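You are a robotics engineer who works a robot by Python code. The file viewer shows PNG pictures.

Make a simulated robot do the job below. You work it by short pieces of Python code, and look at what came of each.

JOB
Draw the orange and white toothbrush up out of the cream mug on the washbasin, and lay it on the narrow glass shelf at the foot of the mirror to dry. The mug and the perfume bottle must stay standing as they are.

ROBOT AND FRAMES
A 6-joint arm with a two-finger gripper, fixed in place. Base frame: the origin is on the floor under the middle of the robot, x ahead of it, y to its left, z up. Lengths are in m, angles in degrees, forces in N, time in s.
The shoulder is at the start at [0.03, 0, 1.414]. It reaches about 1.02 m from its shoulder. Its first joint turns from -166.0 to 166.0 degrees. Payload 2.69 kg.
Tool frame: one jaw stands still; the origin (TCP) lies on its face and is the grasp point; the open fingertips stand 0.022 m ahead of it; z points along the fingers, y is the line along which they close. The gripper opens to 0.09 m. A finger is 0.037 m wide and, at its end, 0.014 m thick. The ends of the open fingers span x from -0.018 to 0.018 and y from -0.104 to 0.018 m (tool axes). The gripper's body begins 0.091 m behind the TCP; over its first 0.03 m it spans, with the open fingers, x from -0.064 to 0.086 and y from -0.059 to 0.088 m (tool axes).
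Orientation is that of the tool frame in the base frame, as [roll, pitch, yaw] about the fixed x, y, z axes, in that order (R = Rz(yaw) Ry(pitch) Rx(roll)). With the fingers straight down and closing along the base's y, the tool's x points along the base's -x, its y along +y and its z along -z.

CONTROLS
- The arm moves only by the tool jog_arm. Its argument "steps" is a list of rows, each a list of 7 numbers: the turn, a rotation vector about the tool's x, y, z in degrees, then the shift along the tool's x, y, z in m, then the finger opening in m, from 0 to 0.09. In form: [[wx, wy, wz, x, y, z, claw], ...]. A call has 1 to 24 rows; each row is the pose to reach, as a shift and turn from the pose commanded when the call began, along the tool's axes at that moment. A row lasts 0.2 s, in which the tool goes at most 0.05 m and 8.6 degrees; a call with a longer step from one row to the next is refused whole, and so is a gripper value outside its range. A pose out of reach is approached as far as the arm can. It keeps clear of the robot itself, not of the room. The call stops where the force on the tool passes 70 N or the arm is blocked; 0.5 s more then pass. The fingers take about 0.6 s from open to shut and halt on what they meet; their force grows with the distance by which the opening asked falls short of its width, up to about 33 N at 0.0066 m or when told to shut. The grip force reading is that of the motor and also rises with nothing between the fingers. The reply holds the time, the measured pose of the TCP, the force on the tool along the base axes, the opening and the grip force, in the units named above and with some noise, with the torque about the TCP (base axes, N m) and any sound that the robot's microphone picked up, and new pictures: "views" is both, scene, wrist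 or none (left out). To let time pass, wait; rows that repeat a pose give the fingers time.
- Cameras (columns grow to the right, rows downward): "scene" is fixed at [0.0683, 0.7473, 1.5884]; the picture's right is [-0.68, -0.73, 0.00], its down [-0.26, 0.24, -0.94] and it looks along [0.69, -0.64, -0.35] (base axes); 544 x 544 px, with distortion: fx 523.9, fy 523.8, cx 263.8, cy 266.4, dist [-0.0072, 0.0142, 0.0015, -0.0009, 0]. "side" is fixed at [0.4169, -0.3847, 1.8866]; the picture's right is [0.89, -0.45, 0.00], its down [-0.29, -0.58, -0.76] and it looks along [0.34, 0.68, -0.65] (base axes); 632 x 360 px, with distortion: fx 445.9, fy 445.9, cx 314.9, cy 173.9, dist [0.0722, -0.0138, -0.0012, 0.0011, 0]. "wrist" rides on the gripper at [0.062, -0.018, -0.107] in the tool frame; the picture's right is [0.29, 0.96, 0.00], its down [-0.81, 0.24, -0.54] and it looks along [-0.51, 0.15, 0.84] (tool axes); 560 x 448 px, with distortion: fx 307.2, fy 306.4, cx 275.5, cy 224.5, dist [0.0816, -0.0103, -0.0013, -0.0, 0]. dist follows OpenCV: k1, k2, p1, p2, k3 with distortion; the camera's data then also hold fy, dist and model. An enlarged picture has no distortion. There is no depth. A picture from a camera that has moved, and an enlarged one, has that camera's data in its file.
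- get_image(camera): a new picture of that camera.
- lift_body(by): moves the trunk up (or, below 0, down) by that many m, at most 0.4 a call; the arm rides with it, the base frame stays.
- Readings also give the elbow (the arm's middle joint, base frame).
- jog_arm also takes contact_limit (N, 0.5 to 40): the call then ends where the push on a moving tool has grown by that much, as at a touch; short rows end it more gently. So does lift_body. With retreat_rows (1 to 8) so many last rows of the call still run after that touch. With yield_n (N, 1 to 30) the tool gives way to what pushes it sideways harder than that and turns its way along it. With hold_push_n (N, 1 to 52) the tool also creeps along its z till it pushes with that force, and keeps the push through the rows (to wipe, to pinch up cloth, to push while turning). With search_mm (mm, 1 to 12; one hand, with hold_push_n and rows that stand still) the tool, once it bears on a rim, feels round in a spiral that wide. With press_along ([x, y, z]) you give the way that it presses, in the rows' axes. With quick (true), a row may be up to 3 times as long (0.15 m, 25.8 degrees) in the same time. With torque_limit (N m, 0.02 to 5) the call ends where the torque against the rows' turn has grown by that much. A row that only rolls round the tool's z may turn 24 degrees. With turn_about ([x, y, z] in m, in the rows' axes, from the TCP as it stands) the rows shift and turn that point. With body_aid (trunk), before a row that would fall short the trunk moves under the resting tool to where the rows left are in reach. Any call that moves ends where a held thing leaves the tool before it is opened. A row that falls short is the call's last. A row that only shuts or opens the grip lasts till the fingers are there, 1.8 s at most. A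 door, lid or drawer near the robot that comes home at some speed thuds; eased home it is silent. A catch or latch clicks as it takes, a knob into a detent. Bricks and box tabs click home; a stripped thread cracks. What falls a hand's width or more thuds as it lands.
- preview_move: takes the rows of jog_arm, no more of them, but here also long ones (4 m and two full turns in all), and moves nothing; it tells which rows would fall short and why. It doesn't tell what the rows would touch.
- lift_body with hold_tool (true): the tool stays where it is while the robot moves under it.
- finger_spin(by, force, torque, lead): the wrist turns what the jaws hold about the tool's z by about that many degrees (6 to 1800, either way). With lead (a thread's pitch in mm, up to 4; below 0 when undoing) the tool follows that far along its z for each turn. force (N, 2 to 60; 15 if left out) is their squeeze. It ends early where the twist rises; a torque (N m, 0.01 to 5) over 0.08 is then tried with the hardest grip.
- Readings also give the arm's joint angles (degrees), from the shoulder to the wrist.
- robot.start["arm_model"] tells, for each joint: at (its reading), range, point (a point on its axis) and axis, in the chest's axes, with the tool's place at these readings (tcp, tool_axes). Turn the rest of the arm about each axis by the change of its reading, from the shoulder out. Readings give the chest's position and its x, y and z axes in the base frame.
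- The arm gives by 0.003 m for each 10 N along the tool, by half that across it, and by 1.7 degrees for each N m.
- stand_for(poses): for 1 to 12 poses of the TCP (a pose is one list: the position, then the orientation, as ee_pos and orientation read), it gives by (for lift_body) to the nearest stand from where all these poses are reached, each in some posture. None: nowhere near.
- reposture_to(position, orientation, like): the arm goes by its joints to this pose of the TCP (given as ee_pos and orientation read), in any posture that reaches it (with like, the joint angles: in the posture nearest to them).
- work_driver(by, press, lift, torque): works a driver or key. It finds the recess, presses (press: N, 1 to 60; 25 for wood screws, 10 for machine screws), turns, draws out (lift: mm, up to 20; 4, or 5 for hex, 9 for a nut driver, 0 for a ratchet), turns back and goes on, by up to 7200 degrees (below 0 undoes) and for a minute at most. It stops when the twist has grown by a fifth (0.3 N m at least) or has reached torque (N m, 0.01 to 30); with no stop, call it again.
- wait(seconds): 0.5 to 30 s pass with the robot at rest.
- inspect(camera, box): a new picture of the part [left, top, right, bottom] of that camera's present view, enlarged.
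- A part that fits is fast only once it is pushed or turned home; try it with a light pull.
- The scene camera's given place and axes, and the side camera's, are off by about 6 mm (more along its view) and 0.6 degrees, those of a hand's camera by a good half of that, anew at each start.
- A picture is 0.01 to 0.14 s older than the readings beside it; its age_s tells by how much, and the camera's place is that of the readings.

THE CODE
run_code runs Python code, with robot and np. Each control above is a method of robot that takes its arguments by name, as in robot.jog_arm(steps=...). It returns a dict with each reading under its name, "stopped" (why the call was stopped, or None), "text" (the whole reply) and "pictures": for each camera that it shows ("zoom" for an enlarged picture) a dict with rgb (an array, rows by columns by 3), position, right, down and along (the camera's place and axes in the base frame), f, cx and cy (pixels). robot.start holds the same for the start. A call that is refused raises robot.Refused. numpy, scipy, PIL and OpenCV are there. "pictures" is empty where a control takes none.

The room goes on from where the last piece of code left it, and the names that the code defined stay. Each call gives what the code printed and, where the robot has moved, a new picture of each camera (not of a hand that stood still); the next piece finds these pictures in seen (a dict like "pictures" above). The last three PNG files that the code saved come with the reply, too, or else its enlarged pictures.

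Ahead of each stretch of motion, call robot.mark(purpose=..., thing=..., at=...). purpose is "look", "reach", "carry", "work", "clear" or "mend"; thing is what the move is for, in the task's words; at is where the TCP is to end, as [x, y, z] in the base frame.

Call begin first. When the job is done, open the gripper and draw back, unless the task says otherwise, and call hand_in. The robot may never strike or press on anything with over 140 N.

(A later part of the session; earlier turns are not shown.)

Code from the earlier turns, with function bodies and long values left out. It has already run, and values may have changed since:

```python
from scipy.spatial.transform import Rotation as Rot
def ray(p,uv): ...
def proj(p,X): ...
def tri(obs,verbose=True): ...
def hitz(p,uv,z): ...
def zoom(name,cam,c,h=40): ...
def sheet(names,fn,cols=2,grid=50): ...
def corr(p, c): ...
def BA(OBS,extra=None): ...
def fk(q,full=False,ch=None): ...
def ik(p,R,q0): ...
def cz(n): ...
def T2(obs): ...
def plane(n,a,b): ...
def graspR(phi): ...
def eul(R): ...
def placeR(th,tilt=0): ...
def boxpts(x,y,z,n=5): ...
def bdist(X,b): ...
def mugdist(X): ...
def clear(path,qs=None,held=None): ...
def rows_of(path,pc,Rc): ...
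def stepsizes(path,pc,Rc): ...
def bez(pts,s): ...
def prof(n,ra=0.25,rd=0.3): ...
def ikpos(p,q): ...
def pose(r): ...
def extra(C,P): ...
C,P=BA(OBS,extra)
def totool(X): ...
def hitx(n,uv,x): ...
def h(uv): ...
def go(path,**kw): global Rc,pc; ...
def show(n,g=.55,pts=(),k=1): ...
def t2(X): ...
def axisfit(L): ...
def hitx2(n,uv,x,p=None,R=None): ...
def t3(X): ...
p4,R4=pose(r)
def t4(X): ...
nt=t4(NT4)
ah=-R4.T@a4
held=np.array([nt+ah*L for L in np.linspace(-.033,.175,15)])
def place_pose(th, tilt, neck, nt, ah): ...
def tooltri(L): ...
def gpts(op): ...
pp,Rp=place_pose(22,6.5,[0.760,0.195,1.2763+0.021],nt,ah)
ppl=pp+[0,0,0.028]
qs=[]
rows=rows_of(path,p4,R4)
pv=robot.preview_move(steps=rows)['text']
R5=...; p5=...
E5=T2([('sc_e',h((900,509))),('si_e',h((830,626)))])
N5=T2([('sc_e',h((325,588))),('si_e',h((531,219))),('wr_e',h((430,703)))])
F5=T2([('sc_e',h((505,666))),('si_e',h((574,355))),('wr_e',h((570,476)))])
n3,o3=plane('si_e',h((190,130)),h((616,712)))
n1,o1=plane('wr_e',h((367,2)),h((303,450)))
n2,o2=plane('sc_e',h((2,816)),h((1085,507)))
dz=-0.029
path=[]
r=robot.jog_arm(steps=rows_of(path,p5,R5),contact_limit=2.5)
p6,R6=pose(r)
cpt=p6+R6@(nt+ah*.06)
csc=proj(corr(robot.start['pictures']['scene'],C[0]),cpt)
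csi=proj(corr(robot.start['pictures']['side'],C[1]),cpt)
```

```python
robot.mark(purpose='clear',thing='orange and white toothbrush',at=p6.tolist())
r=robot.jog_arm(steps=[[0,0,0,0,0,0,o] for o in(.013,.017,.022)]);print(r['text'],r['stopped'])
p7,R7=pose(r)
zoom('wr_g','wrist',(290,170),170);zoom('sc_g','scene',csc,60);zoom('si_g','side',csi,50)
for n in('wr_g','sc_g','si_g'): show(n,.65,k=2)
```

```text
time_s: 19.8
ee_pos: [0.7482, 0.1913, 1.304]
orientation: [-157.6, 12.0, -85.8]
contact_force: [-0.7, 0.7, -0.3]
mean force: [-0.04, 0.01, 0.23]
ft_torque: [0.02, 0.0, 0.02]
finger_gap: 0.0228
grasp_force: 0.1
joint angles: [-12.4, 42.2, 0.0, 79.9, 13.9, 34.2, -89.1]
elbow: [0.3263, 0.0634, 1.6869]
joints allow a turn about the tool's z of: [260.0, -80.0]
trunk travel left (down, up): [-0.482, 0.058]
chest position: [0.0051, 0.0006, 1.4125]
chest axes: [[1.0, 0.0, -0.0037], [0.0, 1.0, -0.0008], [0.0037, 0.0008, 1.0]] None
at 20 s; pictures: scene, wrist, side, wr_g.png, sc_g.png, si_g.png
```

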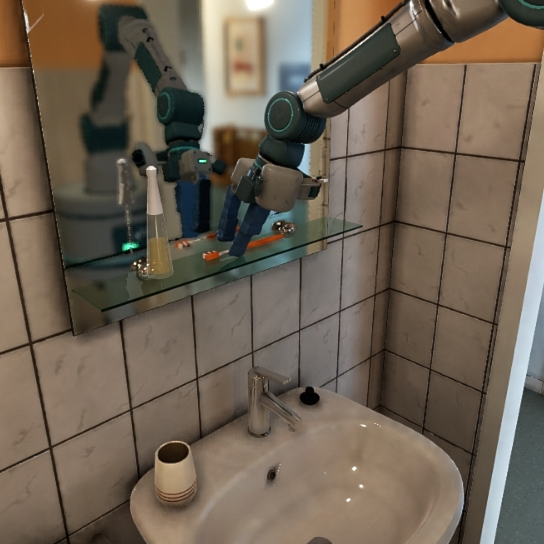

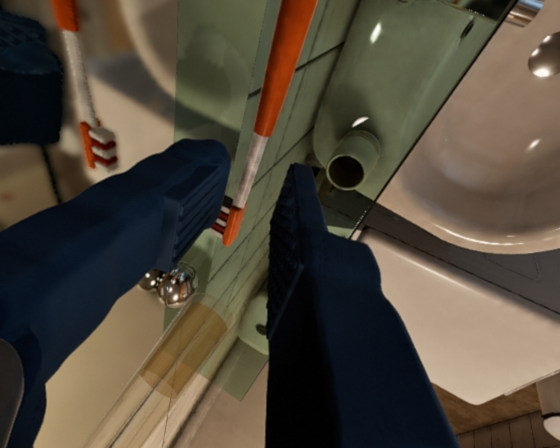

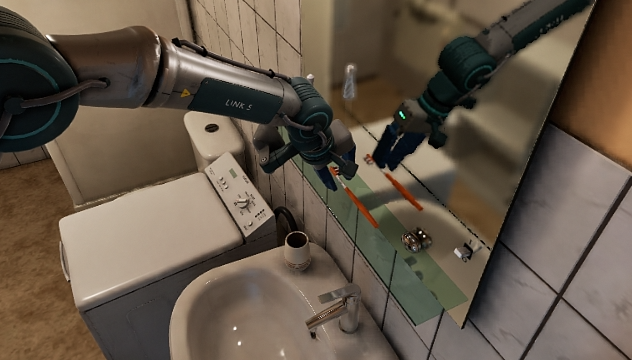

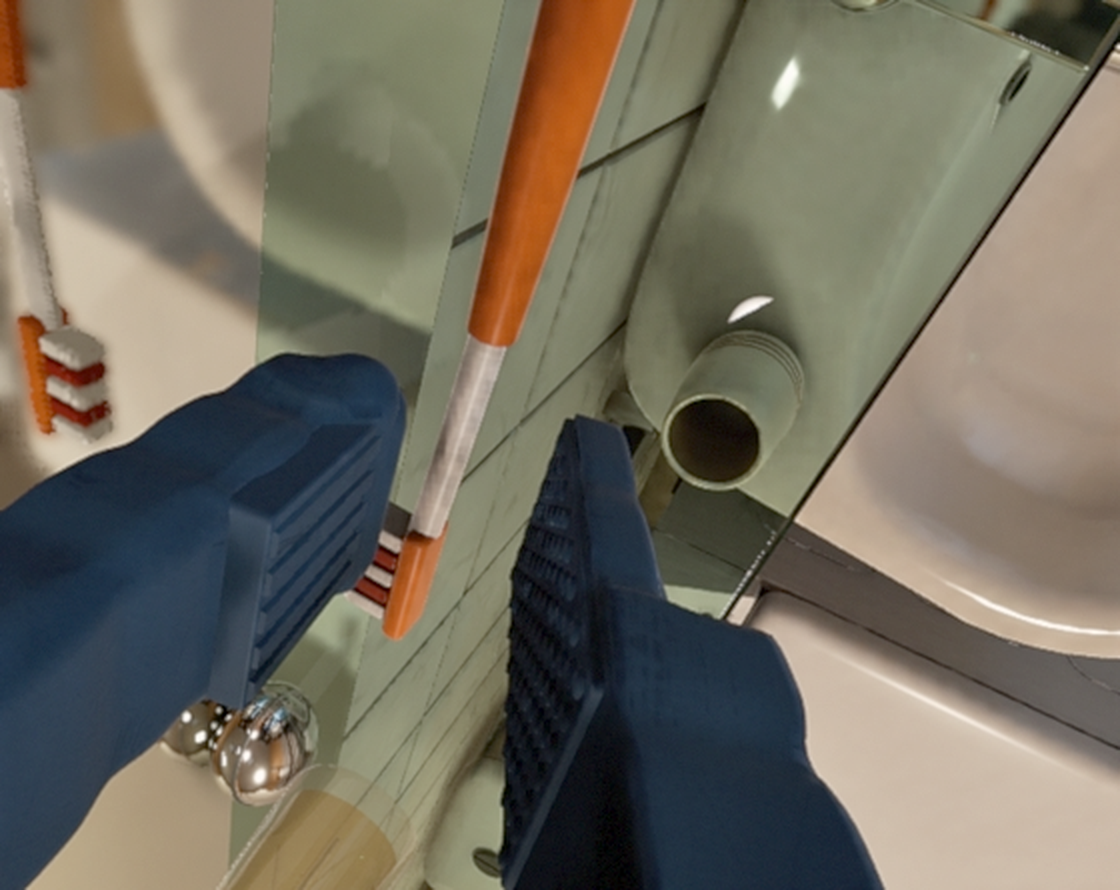

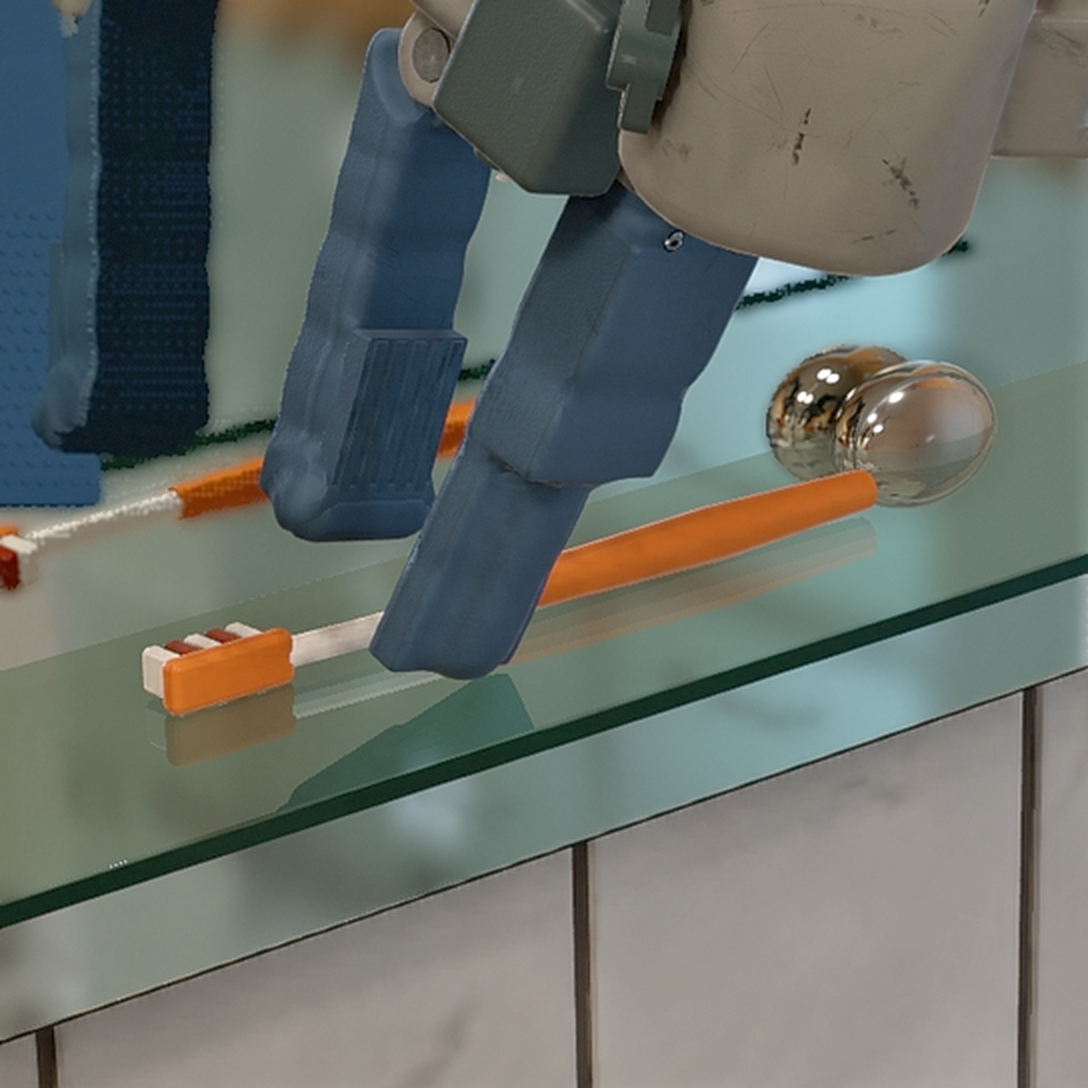

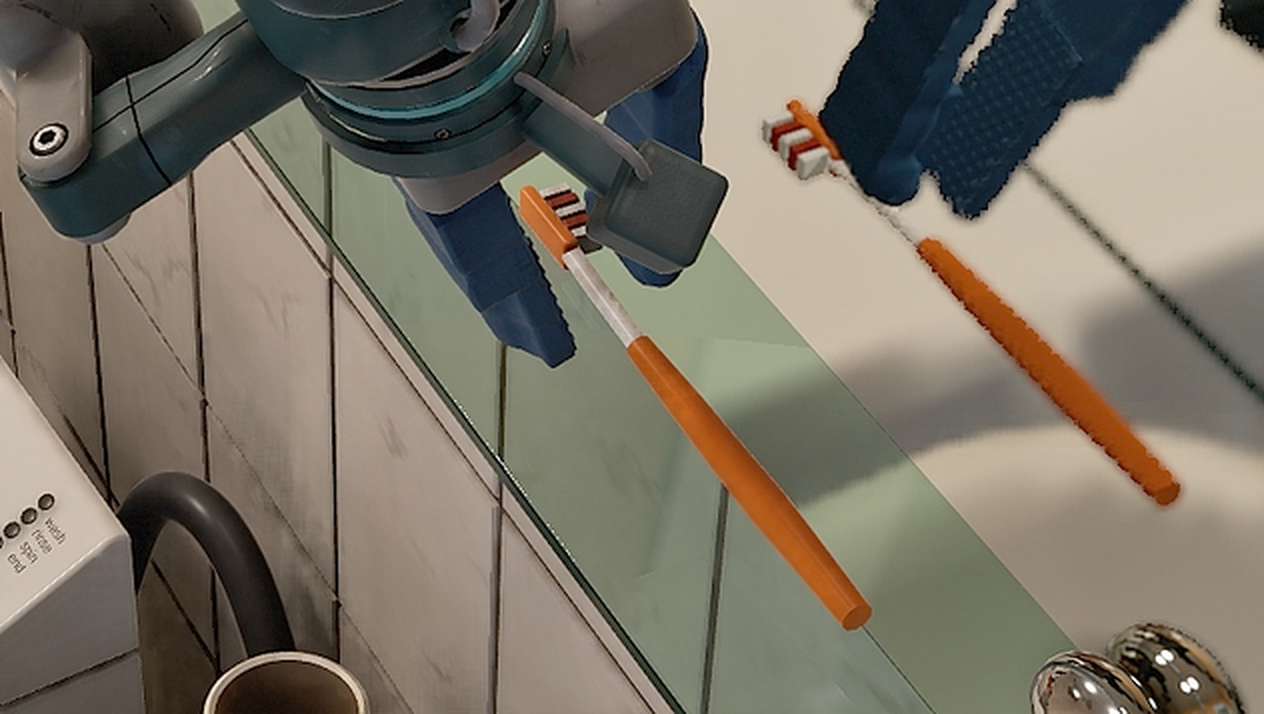

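```python
pe=p7+np.array([-0.17,-0.03,0.13]);path=[]
for u in prof(10,.4,.35):
    p=bez([p7,p7-R7[:,2]*0.08+[-.008,0,0],pe],u)
    path.append((p,R7,float(0.022+0.068*np.clip((p7[0]-p[0]-0.03)/0.11,0,1))))
cl=clear(path[1:]);print(cl,stepsizes(path,p7,R7).max(0))
rows=rows_of(path,p7,R7);pv=robot.preview_move(steps=rows)['text'];print(pv)
if 'every row is in reach' in pv and cl['mirror'][0]>.02:
    robot.mark(purpose='clear',thing='orange and white toothbrush',at=pe.tolist())
    r=robot.jog_arm(steps=rows);print(r['text'],r['stopped'])
    zoom('sc_h','scene',(215,235),95);zoom('si_h','side',csi,50);zoom('sc_mug','scene',(170,460),50)
```

```text
{'shelf': (0.0119, 0), 'mirror': (0.0329, 0), 'wall': (0.0439, 0), 'tap': (0.2594, 0), 'basin': (0.4334, 0), 'perfume': (0.0802, 0), 'knobR': (0.1042, 0), 'mug': (0.3662, 0)} [0.0332 0.    ]
every row is in reach
time_s: 23.0
ee_pos: [0.5762, 0.1605, 1.4307]
orientation: [-157.1, 12.3, -86.0]
contact_force: [0.1, 0.4, 0.9]
ft_torque: [0.0, 0.02, 0.0]
finger_gap: 0.09
grasp_force: 0.0
joint angles: [-13.3, 11.9, 0.0, 108.3, 12.9, 35.8, -87.2]
elbow: [0.1489, 0.0287, 1.8043]
joints allow a turn about the tool's z of: [260.0, -80.0]
trunk travel left (down, up): [-0.482, 0.058]
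chest position: [0.0038, 0.002, 1.4135]
chest axes: [[1.0, 0.0, -0.0025], [0.0, 1.0, -0.0006], [0.0025, 0.0006, 1.0]] None
at 23 s; pictures: scene, wrist, side, 074_zoom.png, 075_zoom.png, 076_zoom.png
```

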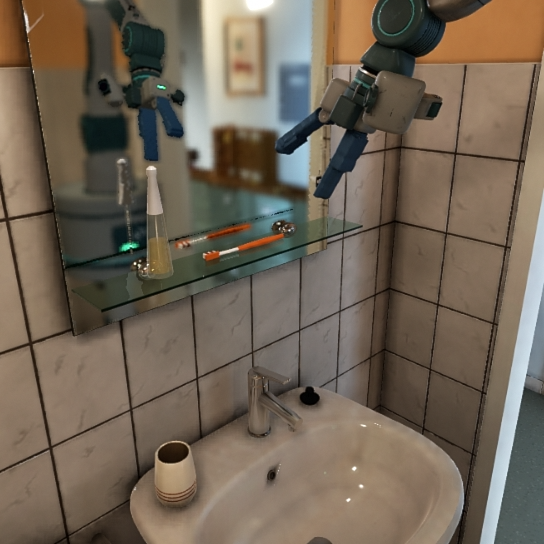

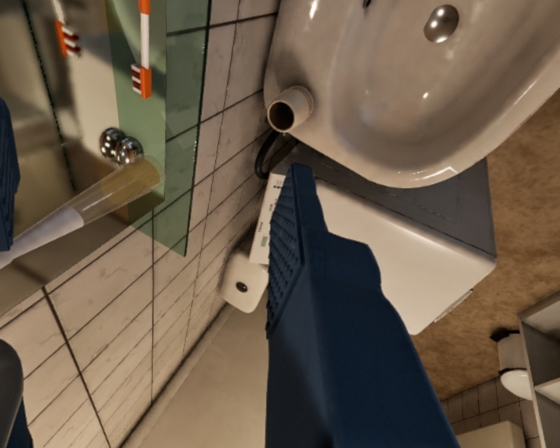

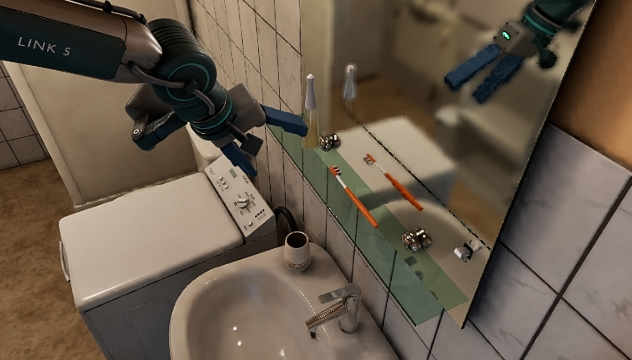

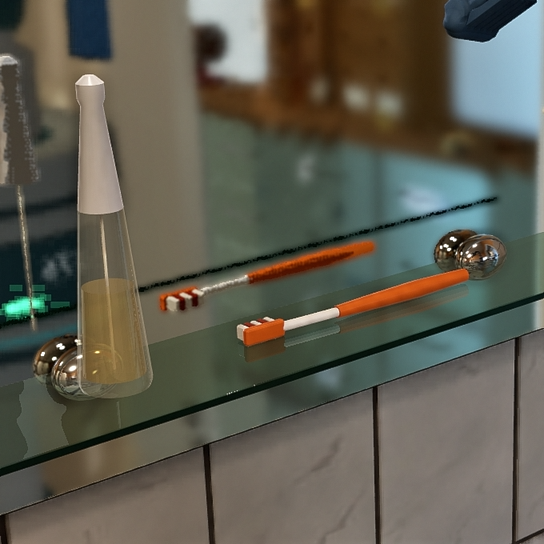

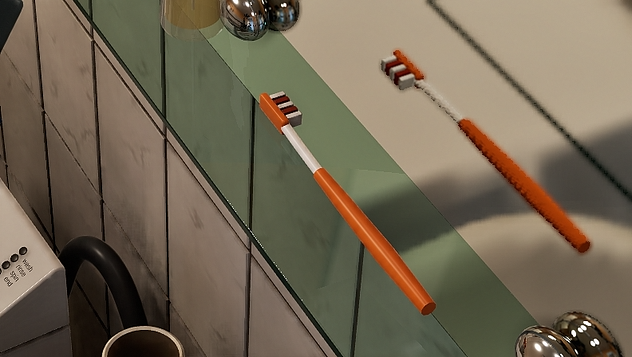

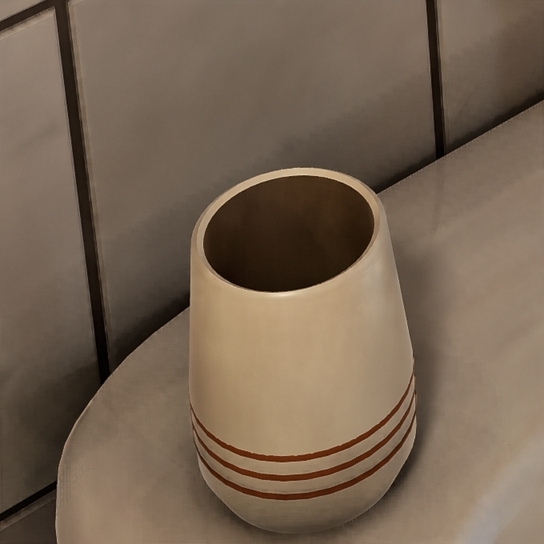

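Request:
hand_in()

```text
Handed in.
```

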